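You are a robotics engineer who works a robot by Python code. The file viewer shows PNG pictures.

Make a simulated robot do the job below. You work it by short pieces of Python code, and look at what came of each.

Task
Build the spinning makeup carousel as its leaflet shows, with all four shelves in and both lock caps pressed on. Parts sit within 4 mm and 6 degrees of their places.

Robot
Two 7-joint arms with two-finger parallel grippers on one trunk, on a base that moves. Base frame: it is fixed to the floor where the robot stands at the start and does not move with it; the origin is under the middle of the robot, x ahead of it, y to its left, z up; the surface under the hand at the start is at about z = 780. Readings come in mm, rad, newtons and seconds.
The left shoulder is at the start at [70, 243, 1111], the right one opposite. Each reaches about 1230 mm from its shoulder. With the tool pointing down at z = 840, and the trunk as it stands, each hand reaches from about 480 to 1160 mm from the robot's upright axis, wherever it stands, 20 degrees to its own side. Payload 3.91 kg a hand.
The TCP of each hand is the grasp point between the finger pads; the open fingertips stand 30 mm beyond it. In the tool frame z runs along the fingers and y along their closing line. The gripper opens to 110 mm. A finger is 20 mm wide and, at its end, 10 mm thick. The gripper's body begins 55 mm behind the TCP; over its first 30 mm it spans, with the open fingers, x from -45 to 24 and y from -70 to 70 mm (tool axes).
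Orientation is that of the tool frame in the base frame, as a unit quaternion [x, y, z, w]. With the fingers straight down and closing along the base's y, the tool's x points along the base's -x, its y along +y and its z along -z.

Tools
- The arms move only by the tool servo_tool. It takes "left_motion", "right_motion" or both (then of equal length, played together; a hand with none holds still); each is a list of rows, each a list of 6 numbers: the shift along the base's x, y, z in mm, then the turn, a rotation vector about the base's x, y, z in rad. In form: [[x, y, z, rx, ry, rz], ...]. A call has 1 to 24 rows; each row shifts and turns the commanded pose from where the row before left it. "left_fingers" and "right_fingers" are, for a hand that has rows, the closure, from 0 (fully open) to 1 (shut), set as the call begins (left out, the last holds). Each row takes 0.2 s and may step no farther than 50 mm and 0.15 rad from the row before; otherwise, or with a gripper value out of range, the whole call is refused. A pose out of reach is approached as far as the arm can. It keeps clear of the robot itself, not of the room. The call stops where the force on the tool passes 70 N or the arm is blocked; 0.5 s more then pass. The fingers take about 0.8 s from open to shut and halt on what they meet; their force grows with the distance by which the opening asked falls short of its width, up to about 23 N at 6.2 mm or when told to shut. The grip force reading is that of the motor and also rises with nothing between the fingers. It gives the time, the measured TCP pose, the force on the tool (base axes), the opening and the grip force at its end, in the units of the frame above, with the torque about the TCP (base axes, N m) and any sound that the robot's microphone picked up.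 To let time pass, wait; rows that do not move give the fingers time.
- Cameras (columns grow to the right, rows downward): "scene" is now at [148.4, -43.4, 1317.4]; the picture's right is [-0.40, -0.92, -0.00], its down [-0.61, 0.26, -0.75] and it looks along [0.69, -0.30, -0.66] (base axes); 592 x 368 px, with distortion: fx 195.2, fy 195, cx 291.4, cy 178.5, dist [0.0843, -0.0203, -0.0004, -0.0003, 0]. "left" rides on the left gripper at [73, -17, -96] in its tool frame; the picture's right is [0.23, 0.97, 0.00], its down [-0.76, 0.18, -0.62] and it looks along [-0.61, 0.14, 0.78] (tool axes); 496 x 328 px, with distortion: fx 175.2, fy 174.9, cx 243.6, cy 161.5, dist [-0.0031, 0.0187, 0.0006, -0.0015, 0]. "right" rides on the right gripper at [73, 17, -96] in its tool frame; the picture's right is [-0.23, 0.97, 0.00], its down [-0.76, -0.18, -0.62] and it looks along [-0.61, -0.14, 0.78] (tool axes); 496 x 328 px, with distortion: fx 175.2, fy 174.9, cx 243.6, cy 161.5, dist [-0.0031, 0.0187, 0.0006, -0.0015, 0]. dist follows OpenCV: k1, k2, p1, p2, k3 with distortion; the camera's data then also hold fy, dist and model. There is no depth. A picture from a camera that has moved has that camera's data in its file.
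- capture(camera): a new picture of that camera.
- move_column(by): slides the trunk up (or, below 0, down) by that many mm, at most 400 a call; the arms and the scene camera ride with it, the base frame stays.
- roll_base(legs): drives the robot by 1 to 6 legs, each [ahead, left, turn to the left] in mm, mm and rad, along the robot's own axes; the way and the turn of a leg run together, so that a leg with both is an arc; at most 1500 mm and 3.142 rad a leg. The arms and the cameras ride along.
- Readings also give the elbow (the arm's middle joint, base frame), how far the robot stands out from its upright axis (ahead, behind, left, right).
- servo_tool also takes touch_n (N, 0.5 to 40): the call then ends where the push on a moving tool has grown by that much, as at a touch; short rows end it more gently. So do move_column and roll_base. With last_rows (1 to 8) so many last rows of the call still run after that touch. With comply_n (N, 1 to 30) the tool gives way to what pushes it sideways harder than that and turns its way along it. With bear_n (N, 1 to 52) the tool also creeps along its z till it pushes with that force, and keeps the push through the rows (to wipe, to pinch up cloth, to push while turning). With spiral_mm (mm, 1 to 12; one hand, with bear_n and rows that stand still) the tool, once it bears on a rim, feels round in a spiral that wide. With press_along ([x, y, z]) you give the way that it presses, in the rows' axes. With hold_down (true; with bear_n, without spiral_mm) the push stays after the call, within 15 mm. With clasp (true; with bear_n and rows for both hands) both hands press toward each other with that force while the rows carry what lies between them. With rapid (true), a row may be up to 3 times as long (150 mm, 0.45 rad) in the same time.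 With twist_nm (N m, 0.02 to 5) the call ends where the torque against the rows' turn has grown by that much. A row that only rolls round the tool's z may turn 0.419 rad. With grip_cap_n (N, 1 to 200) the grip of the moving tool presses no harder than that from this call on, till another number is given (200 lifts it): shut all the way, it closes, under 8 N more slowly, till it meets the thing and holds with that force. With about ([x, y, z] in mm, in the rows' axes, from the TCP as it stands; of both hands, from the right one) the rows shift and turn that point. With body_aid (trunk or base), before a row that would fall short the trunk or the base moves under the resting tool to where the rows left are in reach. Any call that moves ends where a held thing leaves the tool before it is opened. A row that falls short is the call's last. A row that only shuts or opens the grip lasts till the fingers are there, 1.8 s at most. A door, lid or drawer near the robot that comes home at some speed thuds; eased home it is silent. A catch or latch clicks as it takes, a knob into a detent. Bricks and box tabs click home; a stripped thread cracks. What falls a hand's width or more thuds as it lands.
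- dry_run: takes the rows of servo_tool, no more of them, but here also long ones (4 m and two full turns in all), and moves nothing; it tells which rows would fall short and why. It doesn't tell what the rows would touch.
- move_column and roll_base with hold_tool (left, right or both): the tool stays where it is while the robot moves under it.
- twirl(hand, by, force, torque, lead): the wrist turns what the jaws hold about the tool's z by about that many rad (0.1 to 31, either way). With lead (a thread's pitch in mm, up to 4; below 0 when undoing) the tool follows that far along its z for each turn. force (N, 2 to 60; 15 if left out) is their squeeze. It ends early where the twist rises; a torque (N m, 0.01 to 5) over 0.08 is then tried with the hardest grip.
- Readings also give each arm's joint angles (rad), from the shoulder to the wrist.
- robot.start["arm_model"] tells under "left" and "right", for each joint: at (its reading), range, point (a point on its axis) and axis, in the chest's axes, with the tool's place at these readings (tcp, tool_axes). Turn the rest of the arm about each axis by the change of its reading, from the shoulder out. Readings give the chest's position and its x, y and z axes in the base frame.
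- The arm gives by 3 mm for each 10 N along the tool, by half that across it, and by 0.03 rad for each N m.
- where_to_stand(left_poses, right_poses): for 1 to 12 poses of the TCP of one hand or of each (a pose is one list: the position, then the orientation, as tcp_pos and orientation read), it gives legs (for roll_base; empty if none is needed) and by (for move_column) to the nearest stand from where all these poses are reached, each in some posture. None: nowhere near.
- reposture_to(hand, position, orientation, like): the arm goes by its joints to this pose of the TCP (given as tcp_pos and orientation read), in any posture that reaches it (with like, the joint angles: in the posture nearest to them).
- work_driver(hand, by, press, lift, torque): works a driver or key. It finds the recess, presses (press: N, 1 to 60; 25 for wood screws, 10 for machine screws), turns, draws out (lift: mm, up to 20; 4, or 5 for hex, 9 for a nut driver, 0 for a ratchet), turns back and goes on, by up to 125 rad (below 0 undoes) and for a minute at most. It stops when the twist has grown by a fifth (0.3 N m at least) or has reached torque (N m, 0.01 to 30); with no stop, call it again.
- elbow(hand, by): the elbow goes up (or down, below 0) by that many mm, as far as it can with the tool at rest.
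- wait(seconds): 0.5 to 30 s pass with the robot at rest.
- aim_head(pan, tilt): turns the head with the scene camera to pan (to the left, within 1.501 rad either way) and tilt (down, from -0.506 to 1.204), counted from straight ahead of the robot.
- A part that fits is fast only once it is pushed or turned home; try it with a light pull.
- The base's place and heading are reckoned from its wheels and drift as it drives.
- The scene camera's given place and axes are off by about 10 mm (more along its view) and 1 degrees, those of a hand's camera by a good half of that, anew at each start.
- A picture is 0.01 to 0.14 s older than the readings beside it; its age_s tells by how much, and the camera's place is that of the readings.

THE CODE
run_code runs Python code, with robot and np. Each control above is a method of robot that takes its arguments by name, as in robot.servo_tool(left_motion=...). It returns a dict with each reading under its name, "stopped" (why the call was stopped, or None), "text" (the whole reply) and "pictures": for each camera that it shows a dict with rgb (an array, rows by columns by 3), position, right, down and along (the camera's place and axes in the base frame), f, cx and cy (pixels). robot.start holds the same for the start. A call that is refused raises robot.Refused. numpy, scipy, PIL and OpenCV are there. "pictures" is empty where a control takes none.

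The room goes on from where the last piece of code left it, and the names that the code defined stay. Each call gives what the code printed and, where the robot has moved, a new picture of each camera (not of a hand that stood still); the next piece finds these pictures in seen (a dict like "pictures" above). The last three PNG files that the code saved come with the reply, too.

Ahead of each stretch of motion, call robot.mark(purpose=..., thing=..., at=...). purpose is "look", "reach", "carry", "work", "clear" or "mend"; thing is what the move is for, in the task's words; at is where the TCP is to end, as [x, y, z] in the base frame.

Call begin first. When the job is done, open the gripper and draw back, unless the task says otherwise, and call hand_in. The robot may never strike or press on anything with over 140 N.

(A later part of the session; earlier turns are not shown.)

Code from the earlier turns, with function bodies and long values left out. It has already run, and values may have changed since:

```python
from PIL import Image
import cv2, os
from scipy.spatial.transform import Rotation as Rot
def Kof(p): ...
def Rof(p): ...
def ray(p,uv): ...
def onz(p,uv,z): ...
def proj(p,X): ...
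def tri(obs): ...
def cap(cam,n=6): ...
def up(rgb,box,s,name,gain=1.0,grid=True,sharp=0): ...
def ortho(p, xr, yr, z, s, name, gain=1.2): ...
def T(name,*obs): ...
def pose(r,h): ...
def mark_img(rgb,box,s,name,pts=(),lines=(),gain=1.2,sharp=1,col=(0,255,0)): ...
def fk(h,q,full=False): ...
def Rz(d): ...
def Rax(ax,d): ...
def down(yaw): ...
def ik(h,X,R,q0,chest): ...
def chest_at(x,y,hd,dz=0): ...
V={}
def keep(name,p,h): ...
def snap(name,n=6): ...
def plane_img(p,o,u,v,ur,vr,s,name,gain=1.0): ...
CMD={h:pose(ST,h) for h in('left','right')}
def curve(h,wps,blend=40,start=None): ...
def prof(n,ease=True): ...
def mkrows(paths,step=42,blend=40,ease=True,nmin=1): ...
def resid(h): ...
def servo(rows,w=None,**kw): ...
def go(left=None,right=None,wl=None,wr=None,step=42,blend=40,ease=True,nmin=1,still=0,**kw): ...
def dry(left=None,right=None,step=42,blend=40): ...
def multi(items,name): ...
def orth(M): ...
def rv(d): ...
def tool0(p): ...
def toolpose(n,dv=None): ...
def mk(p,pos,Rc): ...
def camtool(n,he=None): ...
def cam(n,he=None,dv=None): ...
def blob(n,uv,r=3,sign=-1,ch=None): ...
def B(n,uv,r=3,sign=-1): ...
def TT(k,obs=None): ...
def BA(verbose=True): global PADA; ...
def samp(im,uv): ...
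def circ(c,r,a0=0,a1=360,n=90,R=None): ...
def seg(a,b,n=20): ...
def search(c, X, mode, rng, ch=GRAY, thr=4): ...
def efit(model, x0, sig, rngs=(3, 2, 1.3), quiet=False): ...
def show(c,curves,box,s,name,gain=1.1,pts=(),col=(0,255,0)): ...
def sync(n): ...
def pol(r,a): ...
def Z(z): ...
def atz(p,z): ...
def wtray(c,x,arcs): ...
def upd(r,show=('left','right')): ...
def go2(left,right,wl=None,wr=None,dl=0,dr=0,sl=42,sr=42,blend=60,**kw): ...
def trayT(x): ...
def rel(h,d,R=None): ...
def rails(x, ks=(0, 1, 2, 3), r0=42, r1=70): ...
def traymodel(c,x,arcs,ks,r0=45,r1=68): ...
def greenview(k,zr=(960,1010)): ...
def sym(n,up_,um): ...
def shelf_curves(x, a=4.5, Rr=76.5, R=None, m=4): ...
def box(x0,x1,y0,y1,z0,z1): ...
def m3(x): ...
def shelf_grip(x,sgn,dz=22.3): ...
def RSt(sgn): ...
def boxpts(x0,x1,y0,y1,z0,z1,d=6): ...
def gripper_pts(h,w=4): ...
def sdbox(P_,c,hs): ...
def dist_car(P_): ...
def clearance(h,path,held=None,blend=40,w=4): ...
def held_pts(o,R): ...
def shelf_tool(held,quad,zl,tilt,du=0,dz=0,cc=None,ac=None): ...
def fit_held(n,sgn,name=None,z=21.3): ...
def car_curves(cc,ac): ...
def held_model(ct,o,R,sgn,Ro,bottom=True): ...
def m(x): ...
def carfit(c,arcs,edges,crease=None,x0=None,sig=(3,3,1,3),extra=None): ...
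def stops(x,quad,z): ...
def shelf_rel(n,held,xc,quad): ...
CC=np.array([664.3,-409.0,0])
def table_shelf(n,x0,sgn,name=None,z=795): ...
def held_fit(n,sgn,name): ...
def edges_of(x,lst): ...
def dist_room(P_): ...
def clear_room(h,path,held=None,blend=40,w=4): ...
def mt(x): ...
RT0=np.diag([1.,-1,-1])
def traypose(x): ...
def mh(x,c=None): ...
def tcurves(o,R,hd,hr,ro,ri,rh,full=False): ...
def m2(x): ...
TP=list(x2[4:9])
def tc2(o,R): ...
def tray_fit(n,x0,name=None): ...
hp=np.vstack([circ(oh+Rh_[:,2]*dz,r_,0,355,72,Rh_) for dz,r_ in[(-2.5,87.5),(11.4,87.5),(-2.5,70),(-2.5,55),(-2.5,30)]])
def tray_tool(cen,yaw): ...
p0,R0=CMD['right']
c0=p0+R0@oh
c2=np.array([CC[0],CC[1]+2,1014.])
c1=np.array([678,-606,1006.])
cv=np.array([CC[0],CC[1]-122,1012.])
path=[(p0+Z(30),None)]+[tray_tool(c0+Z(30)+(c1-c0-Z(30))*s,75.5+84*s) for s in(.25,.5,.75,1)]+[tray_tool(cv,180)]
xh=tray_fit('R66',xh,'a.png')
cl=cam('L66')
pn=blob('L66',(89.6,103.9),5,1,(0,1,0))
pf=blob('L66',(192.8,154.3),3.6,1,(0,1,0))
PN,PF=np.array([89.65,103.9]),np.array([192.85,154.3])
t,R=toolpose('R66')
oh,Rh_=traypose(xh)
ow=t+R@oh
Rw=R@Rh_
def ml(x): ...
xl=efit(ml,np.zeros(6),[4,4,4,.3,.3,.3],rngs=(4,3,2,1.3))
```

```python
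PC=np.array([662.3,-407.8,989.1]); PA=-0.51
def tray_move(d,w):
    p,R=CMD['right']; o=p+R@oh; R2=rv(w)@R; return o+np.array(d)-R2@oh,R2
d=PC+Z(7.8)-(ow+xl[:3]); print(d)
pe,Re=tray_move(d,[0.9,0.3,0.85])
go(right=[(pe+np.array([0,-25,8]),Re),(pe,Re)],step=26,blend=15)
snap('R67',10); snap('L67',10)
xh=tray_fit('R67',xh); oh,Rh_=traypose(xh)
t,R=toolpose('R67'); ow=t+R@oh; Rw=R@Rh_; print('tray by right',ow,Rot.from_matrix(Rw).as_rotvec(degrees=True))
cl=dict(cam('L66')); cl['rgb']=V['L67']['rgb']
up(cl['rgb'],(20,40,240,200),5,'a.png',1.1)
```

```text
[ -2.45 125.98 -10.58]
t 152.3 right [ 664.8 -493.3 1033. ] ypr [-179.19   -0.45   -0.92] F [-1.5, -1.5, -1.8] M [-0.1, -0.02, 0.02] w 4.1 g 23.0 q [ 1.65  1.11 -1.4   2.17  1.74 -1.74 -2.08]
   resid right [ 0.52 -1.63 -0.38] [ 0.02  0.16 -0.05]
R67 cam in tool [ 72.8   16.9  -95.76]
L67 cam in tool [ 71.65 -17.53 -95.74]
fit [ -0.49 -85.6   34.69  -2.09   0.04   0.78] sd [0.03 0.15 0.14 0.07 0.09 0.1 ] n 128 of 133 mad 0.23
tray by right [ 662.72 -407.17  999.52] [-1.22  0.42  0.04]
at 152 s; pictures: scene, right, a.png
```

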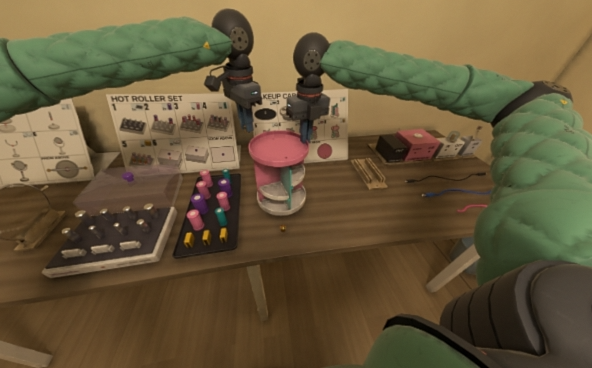

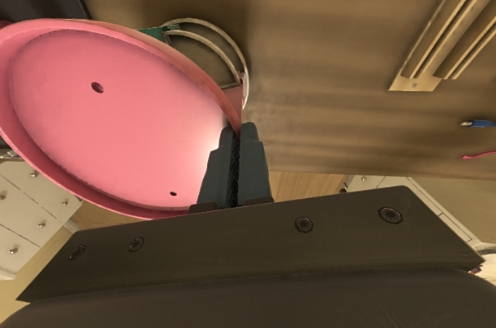

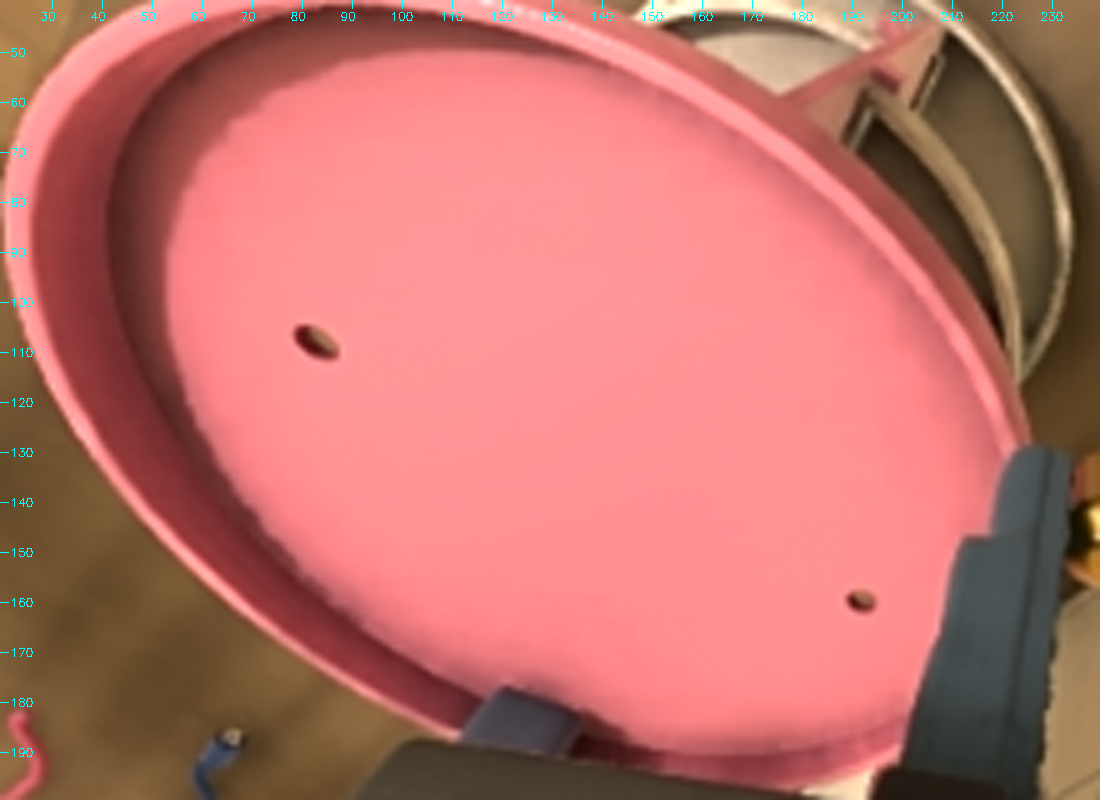

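```python
def lcam(n):
    c=dict(cam('L66')); c['rgb']=V[n]['rgb']; return c
def tray_left(n,x0,name=None,holes=True):
    cl=lcam(n); hd,hr,ro,ri,rh=TP
    def m(x):
        o=np.array(x[:3]); R_=rv(x[3:6])
        out=[(cl,circ(o+R_[:,2]*rh,ro,140,255,60,R_),'e'),(cl,circ(o+R_[:,2]*rh,ri,35,125,40,R_),'e'),(cl,circ(o-R_[:,2]*x[6],ro,45,105,30,R_),'e')]
        if holes: out+=[(cl,circ(o-R_[:,0]*hd,hr,0,345,24,R_),'e'),(cl,circ(o+R_[:,0]*hd,hr,0,345,24,R_),'e')]
        return out
    x=efit(m,x0,[3,3,3,2,2,2,1],rngs=(4,3,2,1.3))
    if name: show(cl,[k[1] for k in m(x)],(10,25,240,200),5,name,1.1)
    return x
xl=tray_left('L67',np.r_[PC+Z(8),-1,0.3,0,2.5],'a.png'); print('tray-pegs',xl[:3]-PC,xl[5]-PA)
cl=lcam('L67')
hn=blob('L67',(83,108),6.5,-1,(1,0,0)); hf=blob('L67',(191.8,159.7),4.5,-1,(1,0,0)); print(hn,hf)
for z in (995,997,999):
    a,b=onz(cl,hn,z)[0],onz(cl,hf,z)[0]; print(z,a,b,np.linalg.norm(a-b).round(2),np.degrees(np.arctan2(*(b-a)[[1,0]])).round(2),(a+b)/2-PC)
up(cl['rgb'],(70,95,98,121),24,'b.png',1.2); up(cam('R67')['rgb'],(83,74,111,100),24,'c.png',1.2)
```

```text
fit [ 663.51 -407.46  999.57   -0.18    0.43   -0.82    3.4 ] sd [0.08 0.07 0.13 0.06 0.08 0.1  0.26] n 173 of 178 mad 0.09
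tray-pegs [ 1.21  0.34 10.47] -0.3132324086757209
[ 82.38 108.14] [191.57 160.06]
995 [ 605.6 -411.2  995. ] [ 718.49 -412.41  995.  ] 112.9 -0.61 [-0.25 -4.01  5.9 ]
997 [ 606.72 -409.5   997.  ] [ 718.26 -410.7   997.  ] 111.54 -0.61 [ 0.19 -2.3   7.9 ]
999 [ 607.84 -407.8   999.  ] [ 718.03 -408.98  999.  ] 110.19 -0.61 [ 0.64 -0.59  9.9 ]
at 152 s; pictures: a.png, b.png, c.png
```

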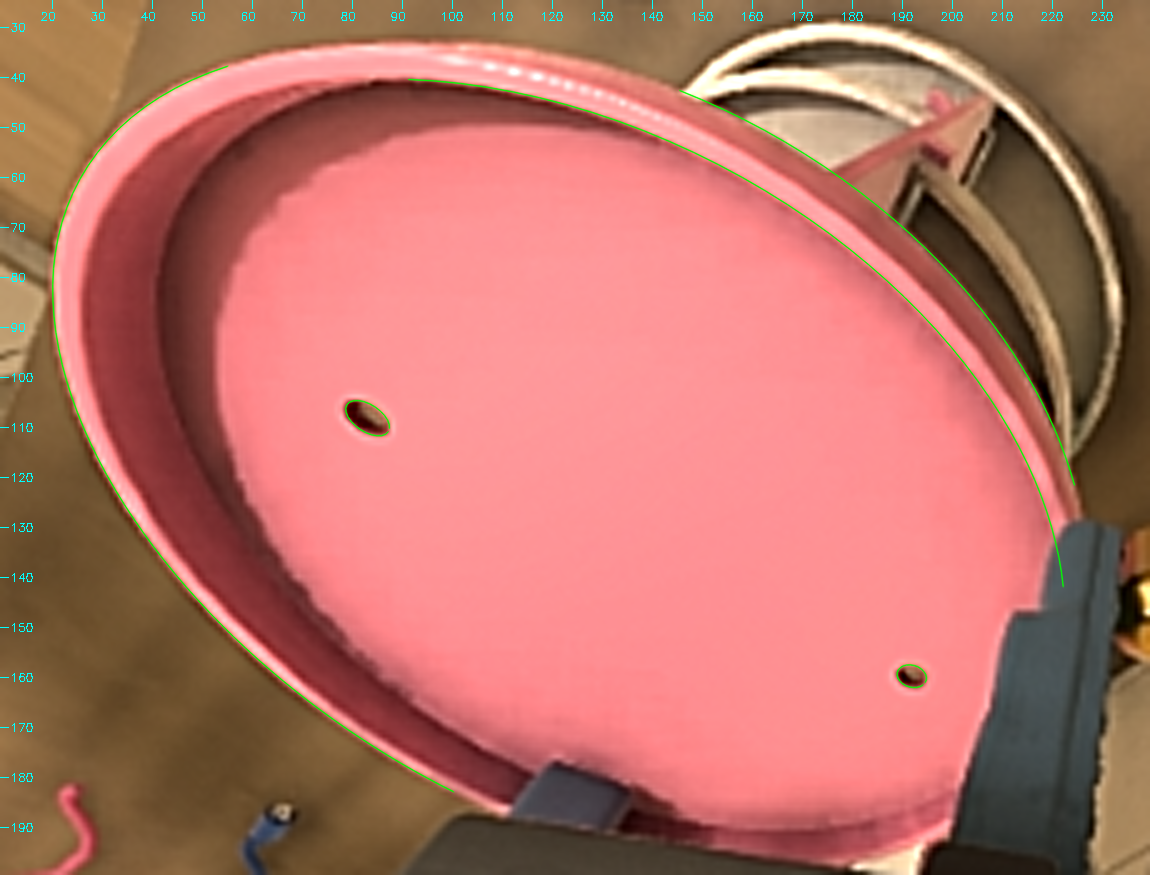

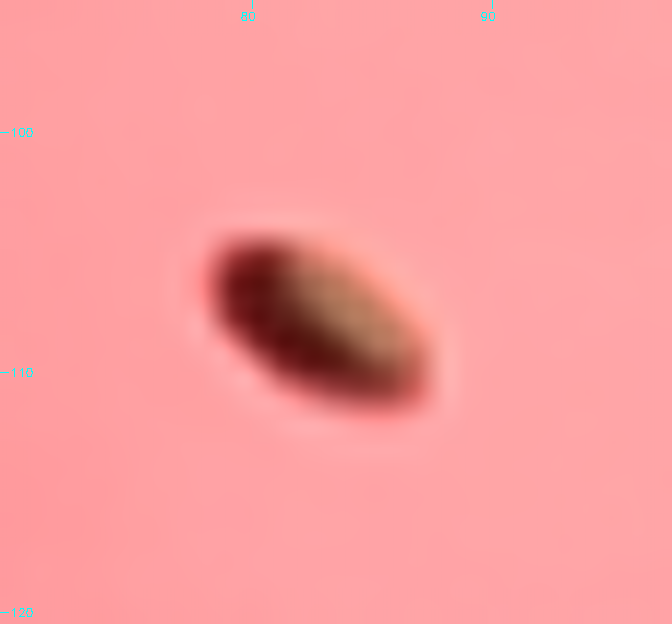

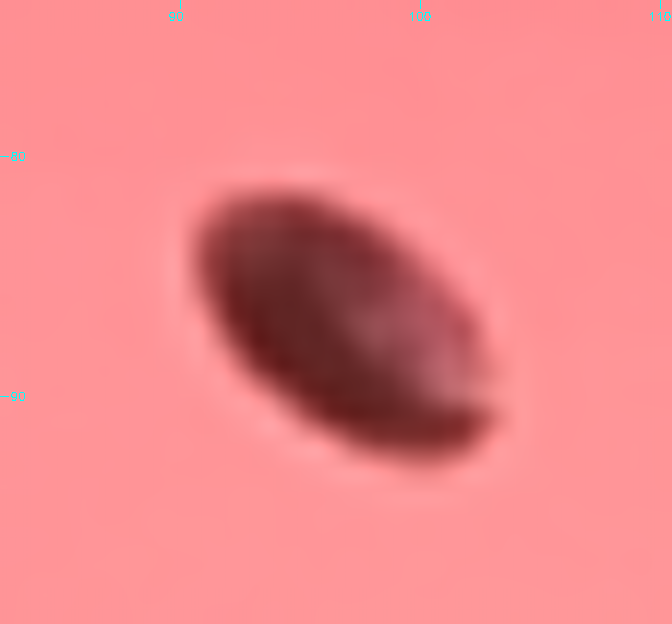

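```python
pe,Re=tray_move([-1.2,-0.3,-6.0],[0.3,-0.2,0.2])
go(right=[(pe,Re)],step=3.2,ease=False,touch_n=4)
snap('R68',10); snap('L68',10)
xl=tray_left('L68',xl+np.r_[-1.2,-.3,-6,0,0,0,0]); print('tray-pegs',xl[:3]-PC,xl[5]-PA)
xh=tray_fit('R68',xh)
def holeviews(i,name='a.png'):
    cl=lcam('L%d'%i); cr=V['R%d'%i]['rgb']; R_=rv(xl[3:6]); ims=[]
    for rgb,uv in[(cl['rgb'],proj(cl,[xl[:3]-R_[:,0]*TP[0]])[0]),(cl['rgb'],proj(cl,[xl[:3]+R_[:,0]*TP[0]])[0]),(cr,(173,193)),(cr,(97,87))]:
        u,v=int(round(uv[0])),int(round(uv[1])); a=np.clip(rgb[v-10:v+11,u-10:u+11]*1.3,0,255).astype(np.uint8)
        ims.append(cv2.resize(a,None,fx=20,fy=20,interpolation=cv2.INTER_CUBIC))
    Image.fromarray(np.vstack([np.hstack(ims[:2]),np.hstack(ims[2:])])).save(name)
holeviews(68)
```

```text
t 153.2 right [ 663.5 -490.9 1026.3] ypr [-179.19   -0.34   -1.15] F [-0.5, 0.6, -1.7] M [-0.14, 0.0, 0.01] w 4.1 g 22.6 q [ 1.64  1.11 -1.4   2.18  1.73 -1.73 -2.08]
   resid right [ 0.23  1.23 -0.63] [-0.05  0.25 -0.25]
R68 cam in tool [ 74.17  18.03 -95.92]
L68 cam in tool [ 71.75 -17.5  -95.74]
fit [ 662.53 -405.87  993.9     0.16    0.3    -0.83    3.34] sd [0.09 0.08 0.16 0.07 0.09 0.11 0.27] n 167 of 178 mad 0.1
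tray-pegs [0.23 1.93 4.8 ] -0.31978799666259694
fit [ -0.49 -85.54  34.66  -2.11   0.1    0.88] sd [0.03 0.15 0.15 0.07 0.1  0.11] n 128 of 133 mad 0.22
at 153 s; pictures: scene, right, a.png
```

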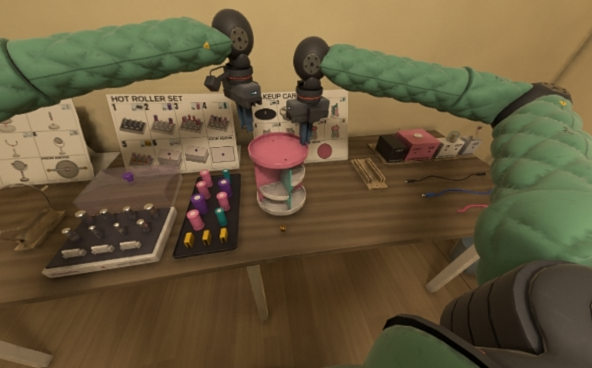

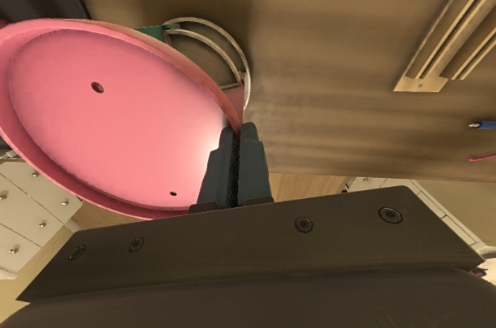

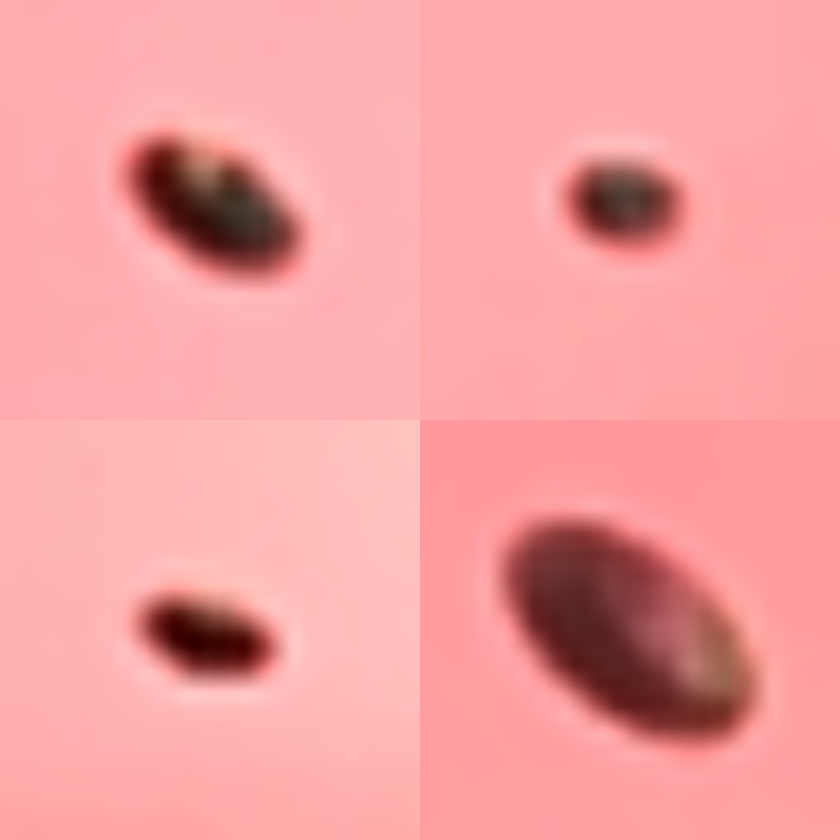

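```python
pe,Re=tray_move([-0.2,-1.9,-0.6],[0,0,0.15])
go(right=[(pe,Re)],step=3.2,ease=False)
snap('R69',10); snap('L69',10)
xl=tray_left('L69',xl+np.r_[-.2,-1.9,-.6,0,0,0,0]); print('tray-pegs',xl[:3]-PC,xl[5]-PA)
holeviews(69)
```

```text
t 153.9 right [ 664.5 -493.2 1026.2] ypr [-178.74   -0.33   -1.15] F [-0.2, 1.3, -1.0] M [-0.07, -0.01, 0.01] w 4.1 g 22.4 q [ 1.63  1.12 -1.4   2.18  1.73 -1.73 -2.09]
   resid right [ 1.2   0.83 -0.13] [-0.05  0.24  0.06]
R69 cam in tool [ 73.85  16.93 -95.59]
L69 cam in tool [ 71.65 -17.54 -95.64]
fit [ 662.16 -407.82  993.13    0.53    0.45   -0.46    3.03] sd [0.09 0.09 0.15 0.08 0.1  0.12 0.26] n 162 of 178 mad 0.13
tray-pegs [-0.14 -0.02  4.03] 0.04522497064520581
at 154 s; pictures: scene, a.png
```

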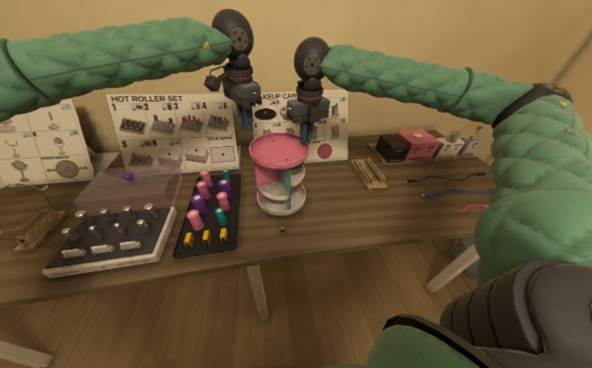

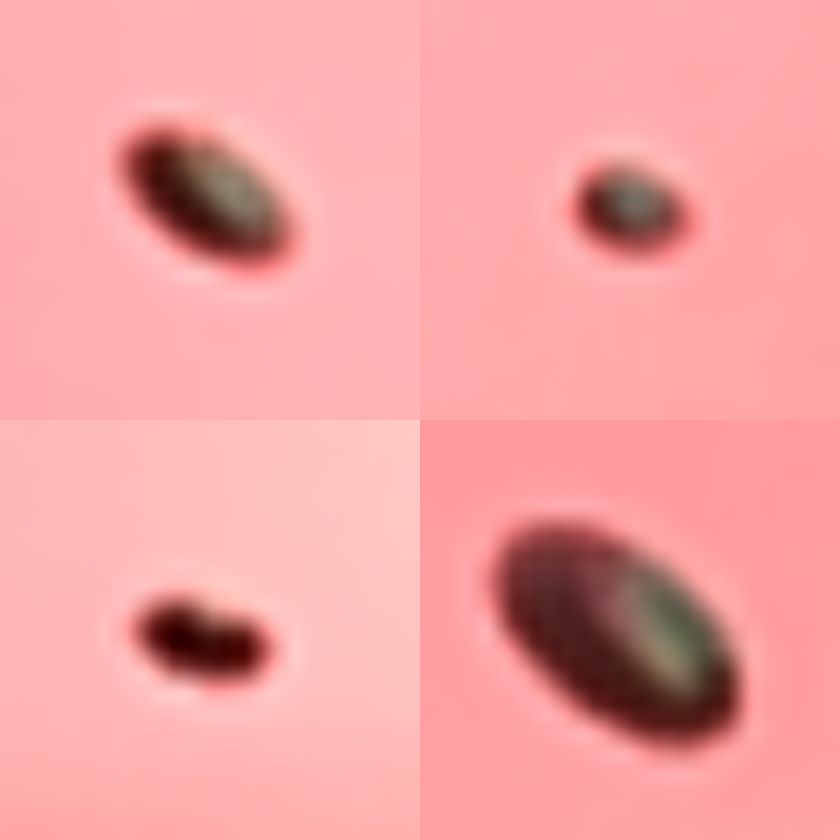

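```python
r=servo({'right':[[0,0,-2,0,0,0]]*3},touch_n=4)
snap('R70',8); snap('L70',8)
xl=tray_left('L70',xl+np.r_[0,0,-5,0,0,0,0],'b.png',holes=False); print('tray-pegs',xl[:3]-PC,xl[5]-PA)
holeviews(70)
```

```text
t 155.0 right [ 663.4 -492.9 1019.9] ypr [-178.74   -0.33   -1.03] F [0.2, -0.5, -1.3] M [-0.14, -0.01, 0.0] w 4.1 g 23.0 q [ 1.66  1.12 -1.43  2.18  1.73 -1.71 -2.09]
   resid right [ 0.1   1.13 -0.43] [-0.17  0.24  0.06]
R70 cam in tool [ 74.34  17.64 -95.17]
L70 cam in tool [ 71.65 -17.53 -95.74]
fit [ 661.8  -407.51  983.05    0.47    3.7    -1.12   -4.58] sd [0.26 0.19 0.52 0.19 0.2  2.06 0.39] n 114 of 130 mad 0.22
tray-pegs [-0.5   0.29 -6.05] -0.6094084855327668
at 155 s; pictures: scene, right, b.png, a.png
```

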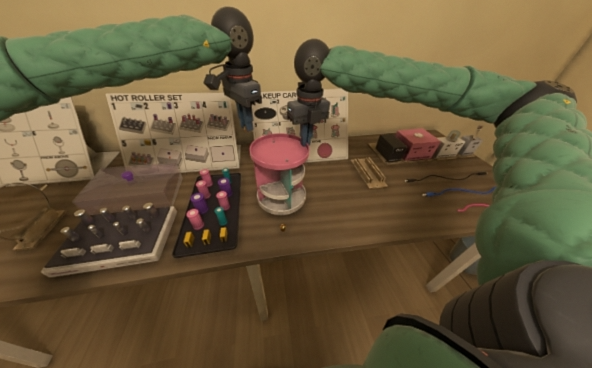

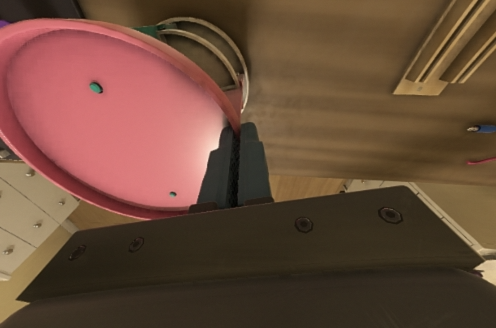

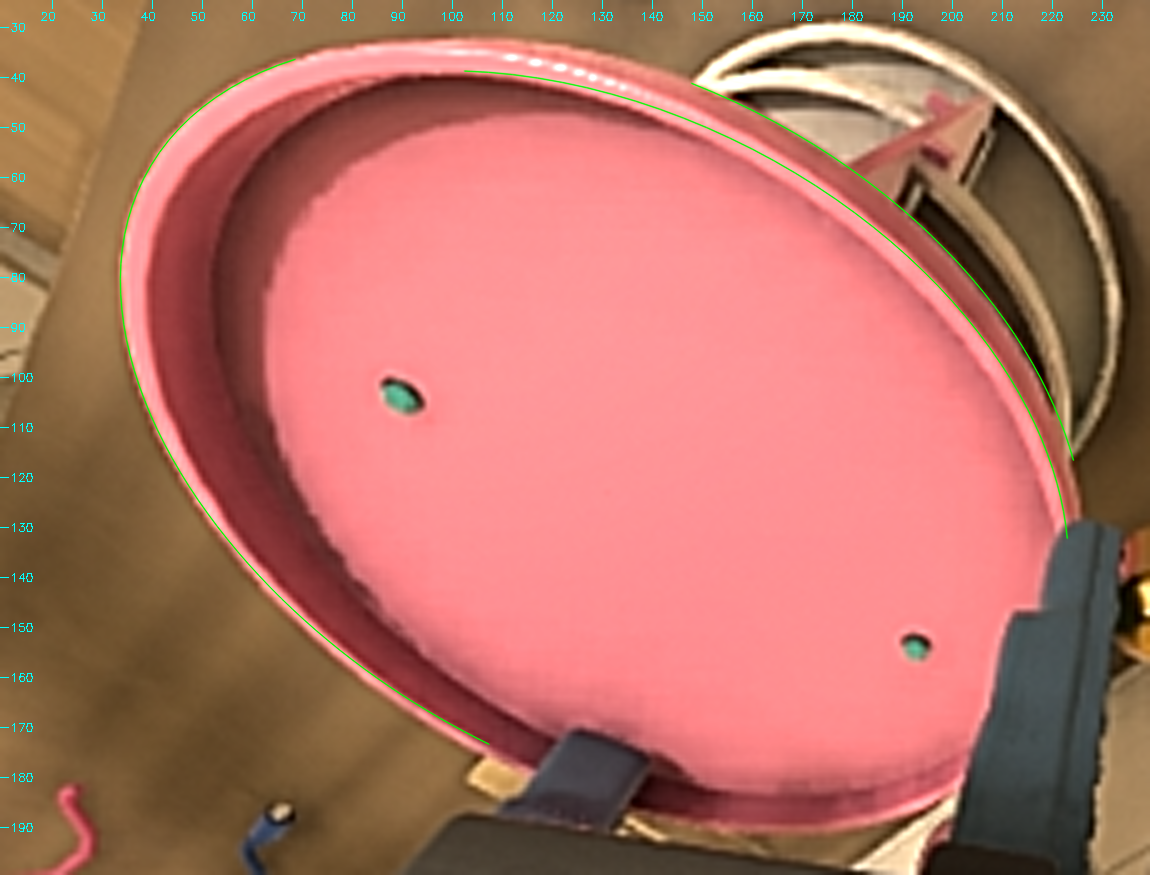

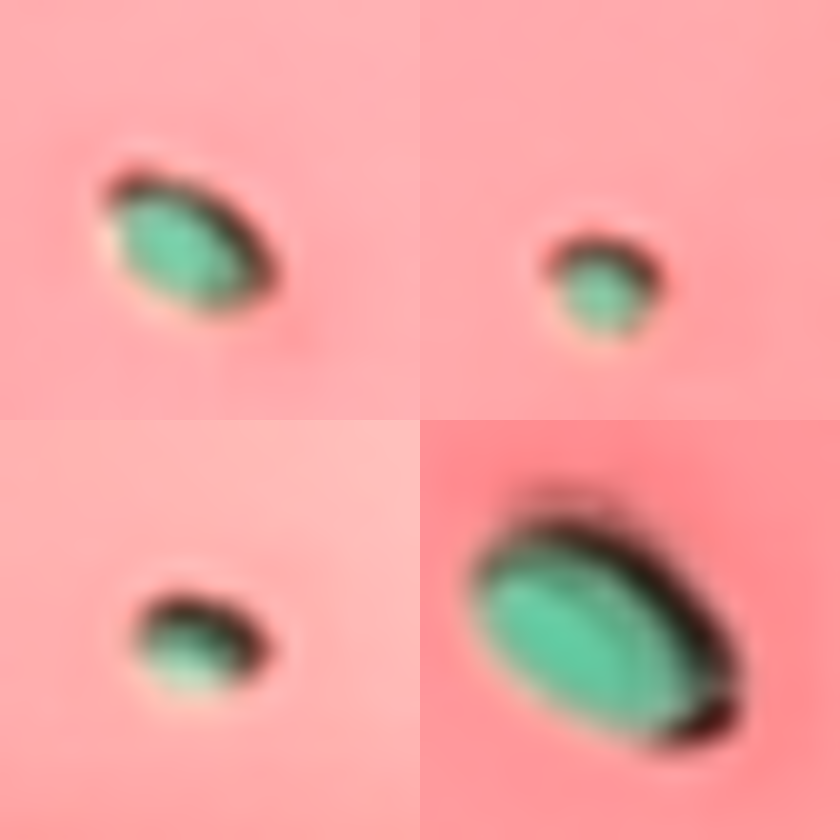

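```python
r=servo({'right':[[0,0,-2,0,0,0]]*6},touch_n=4)
snap('R71',8); snap('L71',8)
up(V['L71']['rgb'],(30,20,240,190),5,'a.png',1.1)
```

```text
STOPPED: stopped in row 6 (right hand): the force on the tool changed by as much as was asked; the commanded pose now lies on the row's line, as far along as the tool got
t 156.6 right [ 663.4 -494.  1013.1] ypr [-178.62   -0.33   -1.04] F [0.1, 1.1, -0.1] M [-0.08, 0.02, 0.01] w 4.1 g 23.1 q [ 1.64  1.12 -1.43  2.18  1.72 -1.71 -2.09]
   resid right [0.1  0.03 4.77] [-0.17  0.24  0.18]
R71 cam in tool [ 75.62  17.11 -95.76]
L71 cam in tool [ 71.65 -17.53 -95.74]
at 157 s; pictures: scene, right, a.png
```

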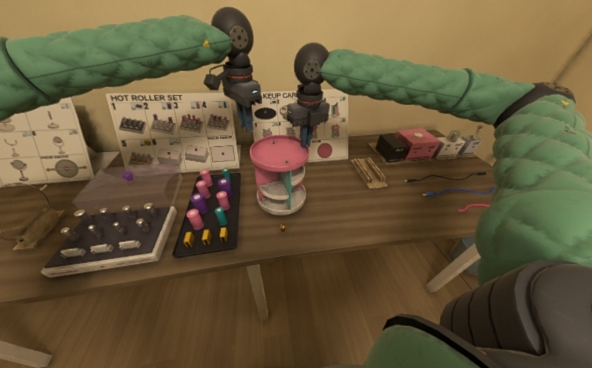

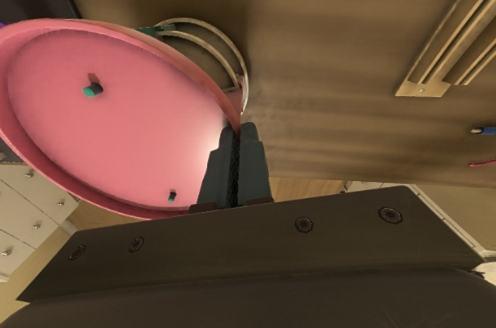

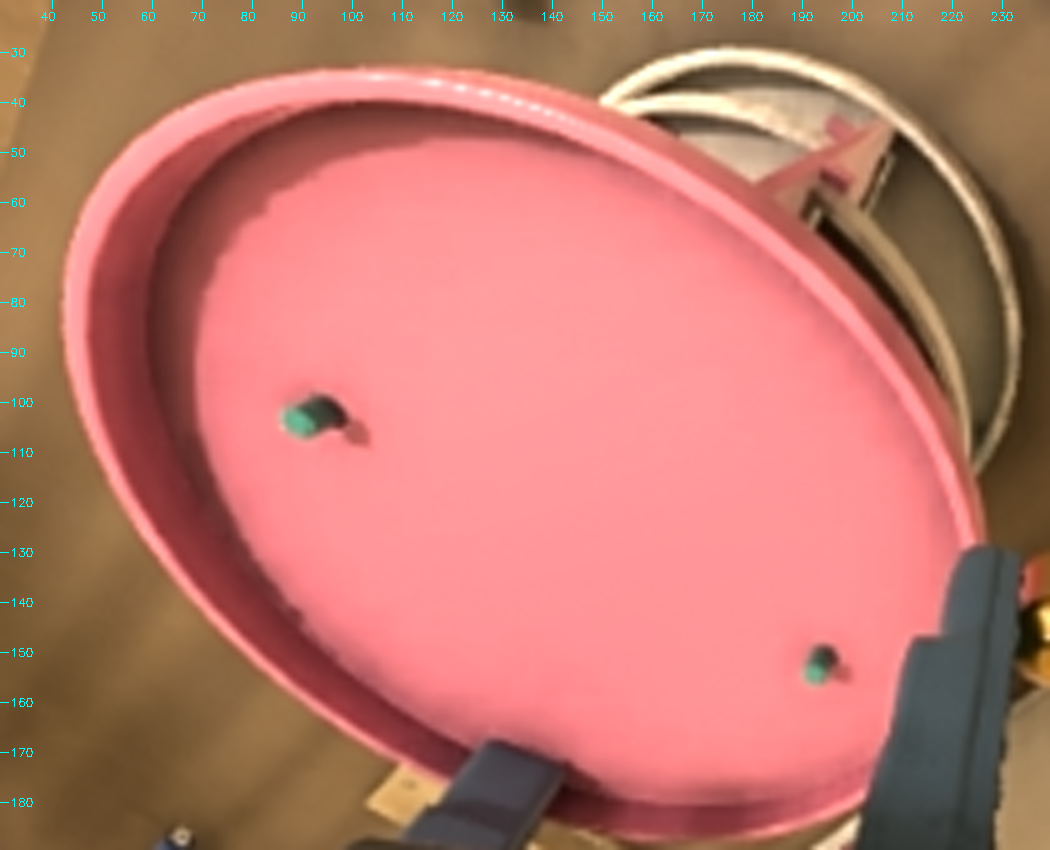

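```python
p0,R0=CMD['right']
pu=np.array([668,-572,1040.])
robot.mark(purpose='clear',thing='top tray',at=[float(v) for v in pu])
servo({'right':[[0]*6]*2},{'right':18})
go(right=[(p0+Z(26),None),(pu,None)],step=26,blend=10)
snap('R72',10); snap('L72',10)
cr=cam('R72'); cl=lcam('L72')
up(cr['rgb'],(0,30,220,220),5,'a.png',1.1)
multi([('L72',(80,90,106,116),14,1.2),('L72',(180,140,206,166),14,1.2),('L72',(220,120,266,166),10,1.3)],'b.png')
```

```text
{'left_mean force': [0.1, 0.17, -0.13], 'right_mean force': [-0.03, 0.02, -0.07]}
t 157.4 right [ 664.2 -493.5 1011.4] ypr [-178.62   -0.33   -1.04] F [-0.5, 0.1, -0.3] M [-0.04, -0.02, -0.04] w 18.1 g 0.1 q [ 1.64  1.12 -1.43  2.18  1.72 -1.71 -2.09]
   resid right [ 0.8  0.5 -1.7] [0. 0. 0.]
t 158.9 right [ 668.2 -572.8 1038.7] ypr [-178.63    0.02   -1.26] F [0.3, 0.3, 0.8] M [0.0, 0.01, 0.01] w 18.1 g 0.1 q [ 1.68  1.24 -1.42  2.13  1.74 -1.75 -2.25]
   resid right [ 0.2 -0.8 -1.3] [ 0.23 -0.34 -0.  ]
R72 cam in tool [ 73.9   16.55 -96.97]
L72 cam in tool [ 71.59 -17.39 -95.88]
at 159 s; pictures: scene, right, a.png, b.png
```

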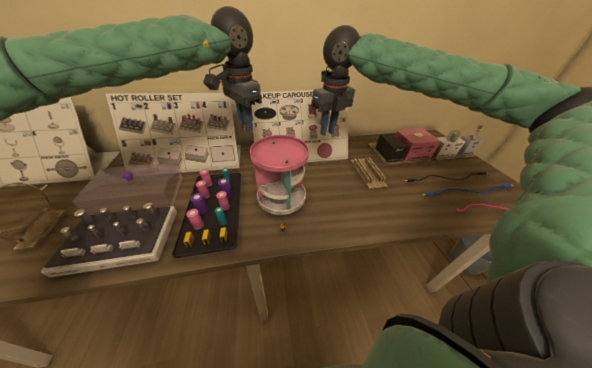

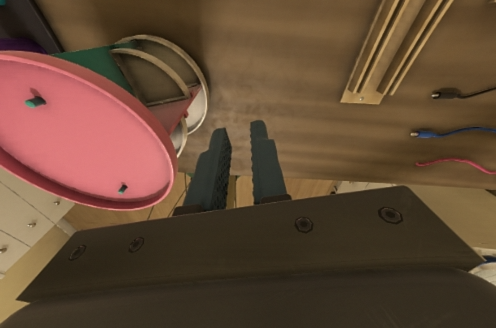

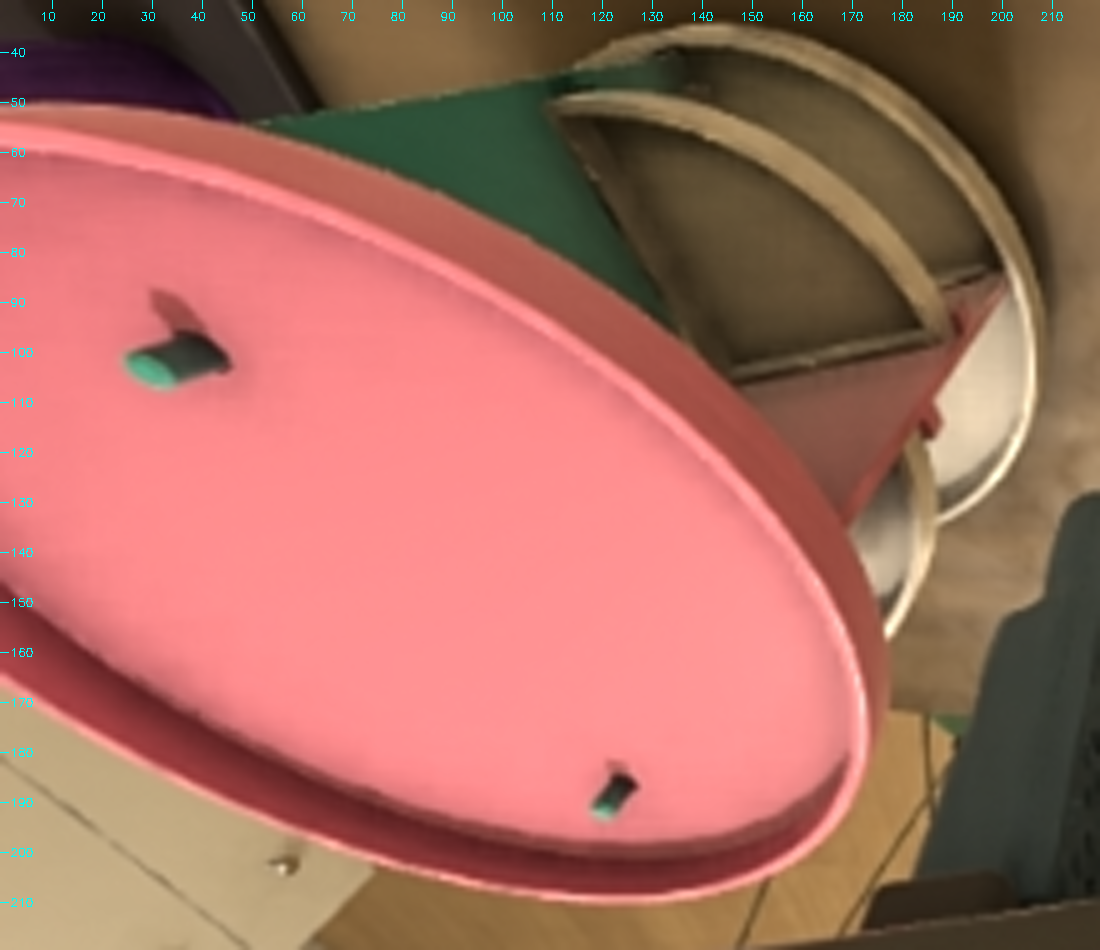

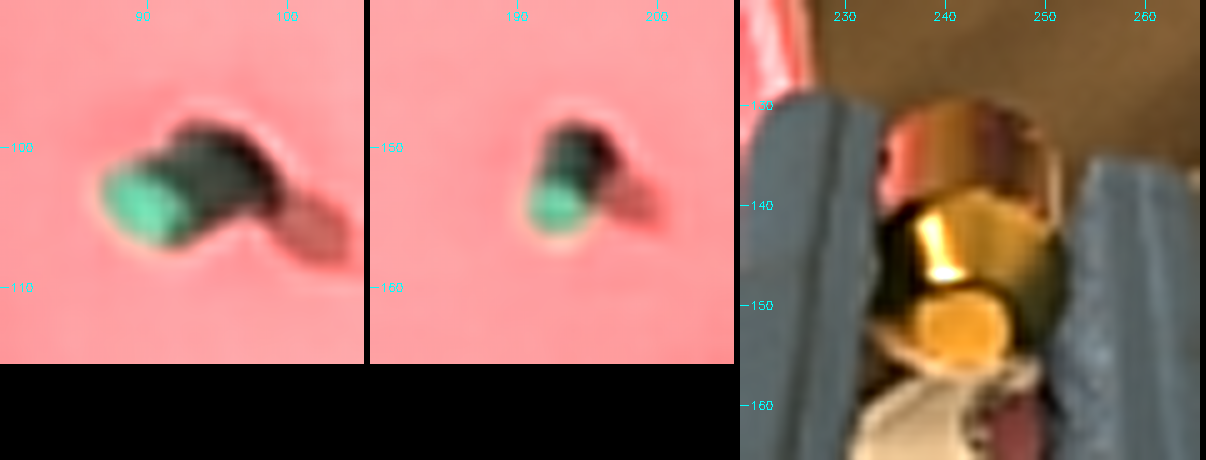

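```python
for nm,a,b in[('near top',(89.7,104),(120.3,191.7)),('far top',(192.7,154.2),(29.7,103.6)),('near base',(95.5,101.6),(124,186.6)),('far base',(194.5,150.6),(39.5,100.2))]:
    print(nm,*tri([(cl,a),(cr,b)]))
xl=tray_left('L72',np.r_[662.2,-407.6,980.5,0,0.3,-0.5,3],'a.png',holes=False)
# panel top heights seen before the tray went on (same camera place)
c6=cam('L63')
for z in (975,976,977,978):
    print(z,[ (onz(c6,uv,z)[0]-atz(PC,0)).round(1) for uv in [(66,83.5),(134.7,170.8),(151.5,126.8),(207,154.6)]])
multi([('R59',(0,78,76,130),10,1.5),('R58',(66,66,116,108),12,1.5)],'b.png')
```

```text
near top [ 607.05 -408.37  987.9 ] [array([-0., -0.]), array([-0., -0.])]
far top [ 716.63 -408.77  988.47] [array([-0.1, -0. ]), array([-0.2, -0.1])]
near base [ 607.38 -408.58  979.92] [array([0., 0.]), array([0., 0.])]
far base [ 716.87 -408.71  980.51] [array([-0.2, -0.1]), array([-0.4, -0.3])]
fit [ 662.96 -407.5   976.46    0.48    3.57   -0.68   -4.2 ] sd [0.27 0.19 0.59 0.2  0.24 1.87 0.46] n 114 of 130 mad 0.26
975 [array([-82.4,  -0.3, 975. ]), array([ -0.7, -84.7, 975. ]), array([ -0.6,  -1.7, 975. ]), array([ 71.7,  -2. , 975. ])]
976 [array([-81.8,   0.4, 976. ]), array([ -0.5, -83.5, 976. ]), array([ -0.4,  -0.9, 976. ]), array([ 71.5,  -1.3, 976. ])]
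977 [array([-81.2,   1.1, 977. ]), array([ -0.3, -82.3, 977. ]), array([ -0.2,  -0.2, 977. ]), array([ 71.3,  -0.5, 977. ])]
978 [array([-80.5,   1.9, 978. ]), array([ -0.1, -81.1, 978. ]), array([  0. ,   0.6, 978. ]), array([ 71.1,   0.2, 978. ])]
at 159 s; pictures: a.png, b.png
```

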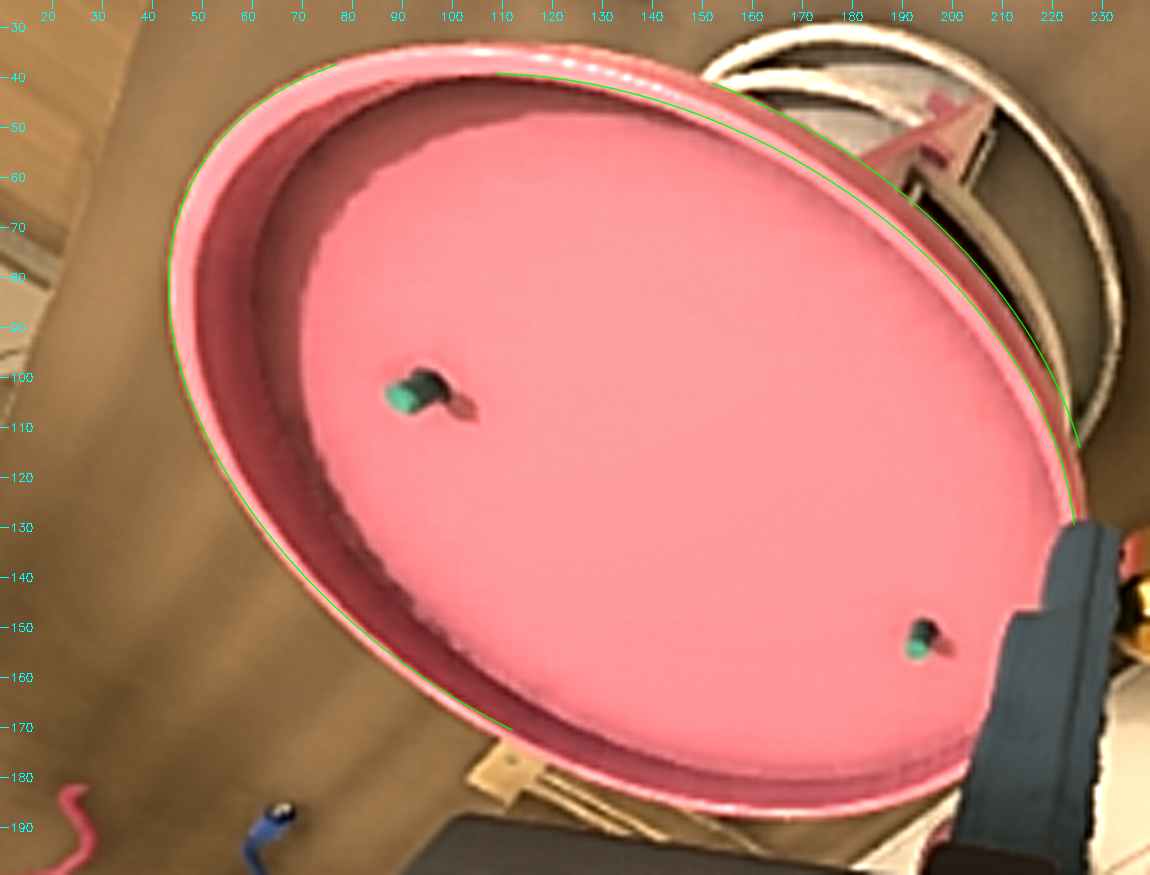

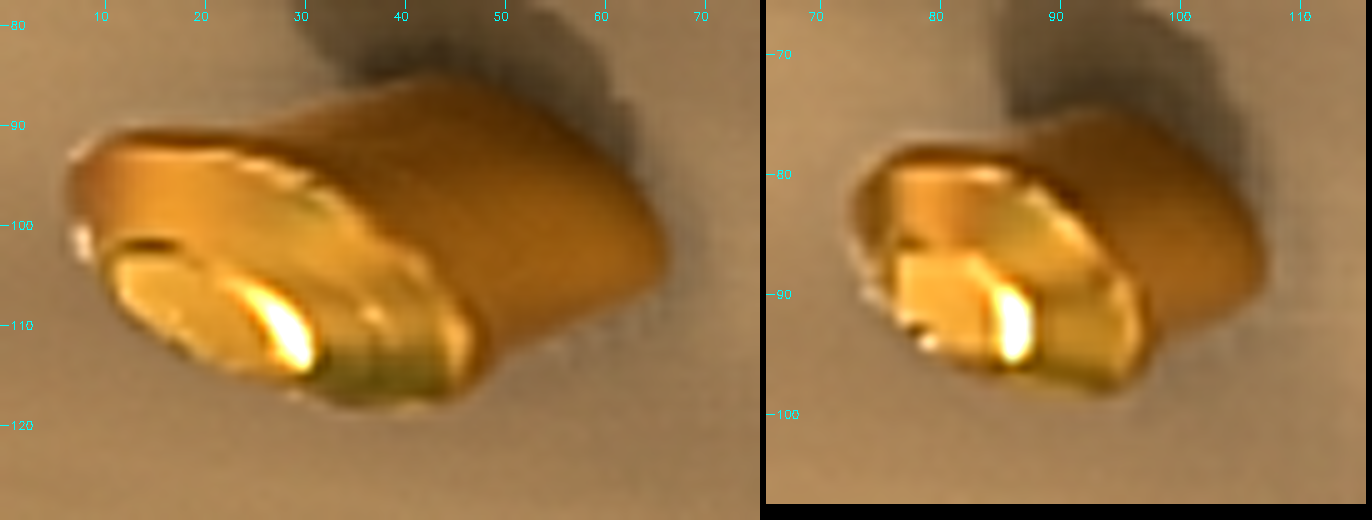

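```python
def capcurves(c,o,R,P):
    rb,rr,zr,rt,zt=P; v=R.T@(np.array(c['position'])-o); az=np.degrees(np.arctan2(v[1],v[0]))
    sd=lambda s:o+seg(pol(rb,az+s*86)+Z(1),pol(rb,az+s*86)+Z(7),6)@R.T
    return [circ(o,rb,az-80,az+80,20,R),sd(1),sd(-1),circ(o+R[:,2]*zr,rr,az+70,az+125,8,R),circ(o+R[:,2]*zr,rr,az-125,az-70,8,R),circ(o+R[:,2]*zr,rr,az-60,az+60,14,R),circ(o+R[:,2]*zt,rt,0,340,18,R)]
c8,c9=cam('R58'),cam('R59')
print(tri([(c8,(81.5,91)),(c9,(20.5,108.5))]), onz(c9,(20.5,108.5),800), onz(c8,(81.5,91),800))
def mc(x):
    return [(c8,X,'e') for X in capcurves(c8,np.array([x[0],x[1],781]),np.eye(3),x[4:9])]+[(c9,X,'e') for X in capcurves(c9,np.array([x[2],x[3],781]),np.eye(3),x[4:9])]
a=onz(c8,(81.5,91),801)[0]; b=onz(c9,(20.5,108.5),801)[0]
xq=efit(mc,[a[0],a[1],b[0],b[1],7.8,8.8,15,4.5,20],[3,3,3,3,1,1,2,1,2],rngs=(4,3,2,1.3))
show(c9,capcurves(c9,np.array([xq[2],xq[3],781]),np.eye(3),xq[4:9]),(0,78,76,130),10,'a.png',1.5)
show(c8,capcurves(c8,np.array([xq[0],xq[1],781]),np.eye(3),xq[4:9]),(66,66,116,108),12,'b.png',1.5)
```

```text
(array([ 533.64, -365.16,  798.72]), [array([-0.5, -0.5]), array([0.9, 0.7])]) [[ 534.59 -366.68  800.  ]] [[ 533.59 -366.44  800.  ]]
fit [ 534.83 -368.72  535.74 -369.36    7.5     8.41   16.65    4.     21.03] sd [0.06 0.11 0.05 0.11 0.06 0.04 0.12 0.06 0.11] n 151 of 160 mad 0.21
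at 159 s; pictures: a.png, b.png
```

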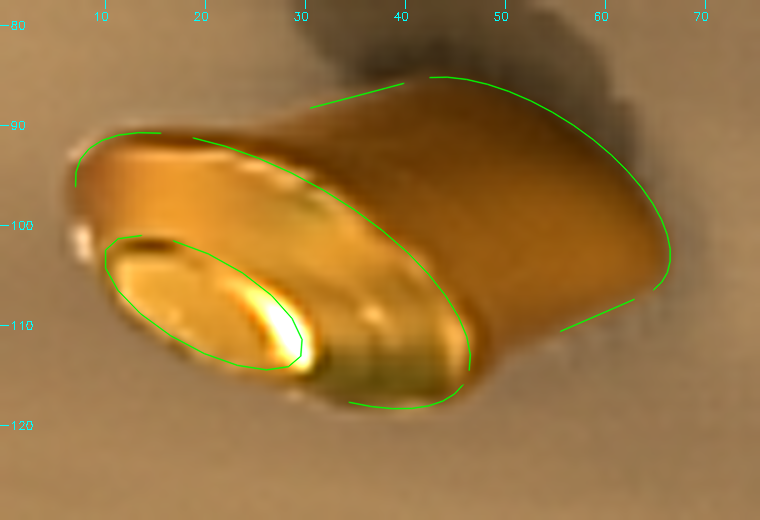

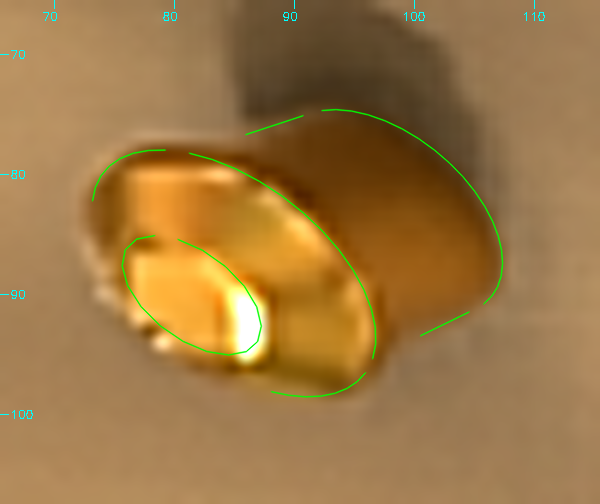

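```python
CP=np.array([7.55,8.45,16.3,4.0,21.0])
def cappose(x): return np.array(x[:3]),rv([x[3],x[4],0])@RT0
def cap_fit(n,x0,sz=.05,name=None):
    ct=camtool(n)
    def m(x):
        cv=capcurves(ct,*cappose(x),CP); return [(ct,cv[i],'e') for i in(0,1,2,5,6)]
    x=efit(m,x0,[2,1,sz,2,5],rngs=(2.5,1.5,1.2))
    if name: show(ct,capcurves(ct,*cappose(x),CP),(220,120,266,166),16,name,1.3)
    return x
for n in('L60','L63','L72'): xk=cap_fit(n,[0,0,36.6,0,0],name='a.png')
PGF=np.array([716.7,-408.7,988.5]); PGN=np.array([607.1,-408.4,987.9])
RL=down(-60); pe=PGF+Z(7)-RL@xk[:3]; print(pe)
lpath=[(pe+Z(14)+np.array([2,6,0]),RL),(pe,RL)]
dry(left=lpath+[(pe-Z(16),RL)],blend=10)
```

```text
fit [ 1.01 -0.22 36.6  -0.52  2.48] sd [0.12 0.14 0.05 0.55 0.53] n 51 of 64 mad 0.31
fit [ 0.91 -0.76 36.6   1.41  1.45] sd [0.14 0.12 0.05 0.57 0.64] n 63 of 64 mad 0.48
fit [ 1.3  -0.04 36.59 -0.41  1.82] sd [0.14 0.11 0.05 0.48 0.54] n 53 of 64 mad 0.28
[ 717.39 -409.81 1032.09]
every row is in reach
at 159 s; pictures: scene, a.png
```

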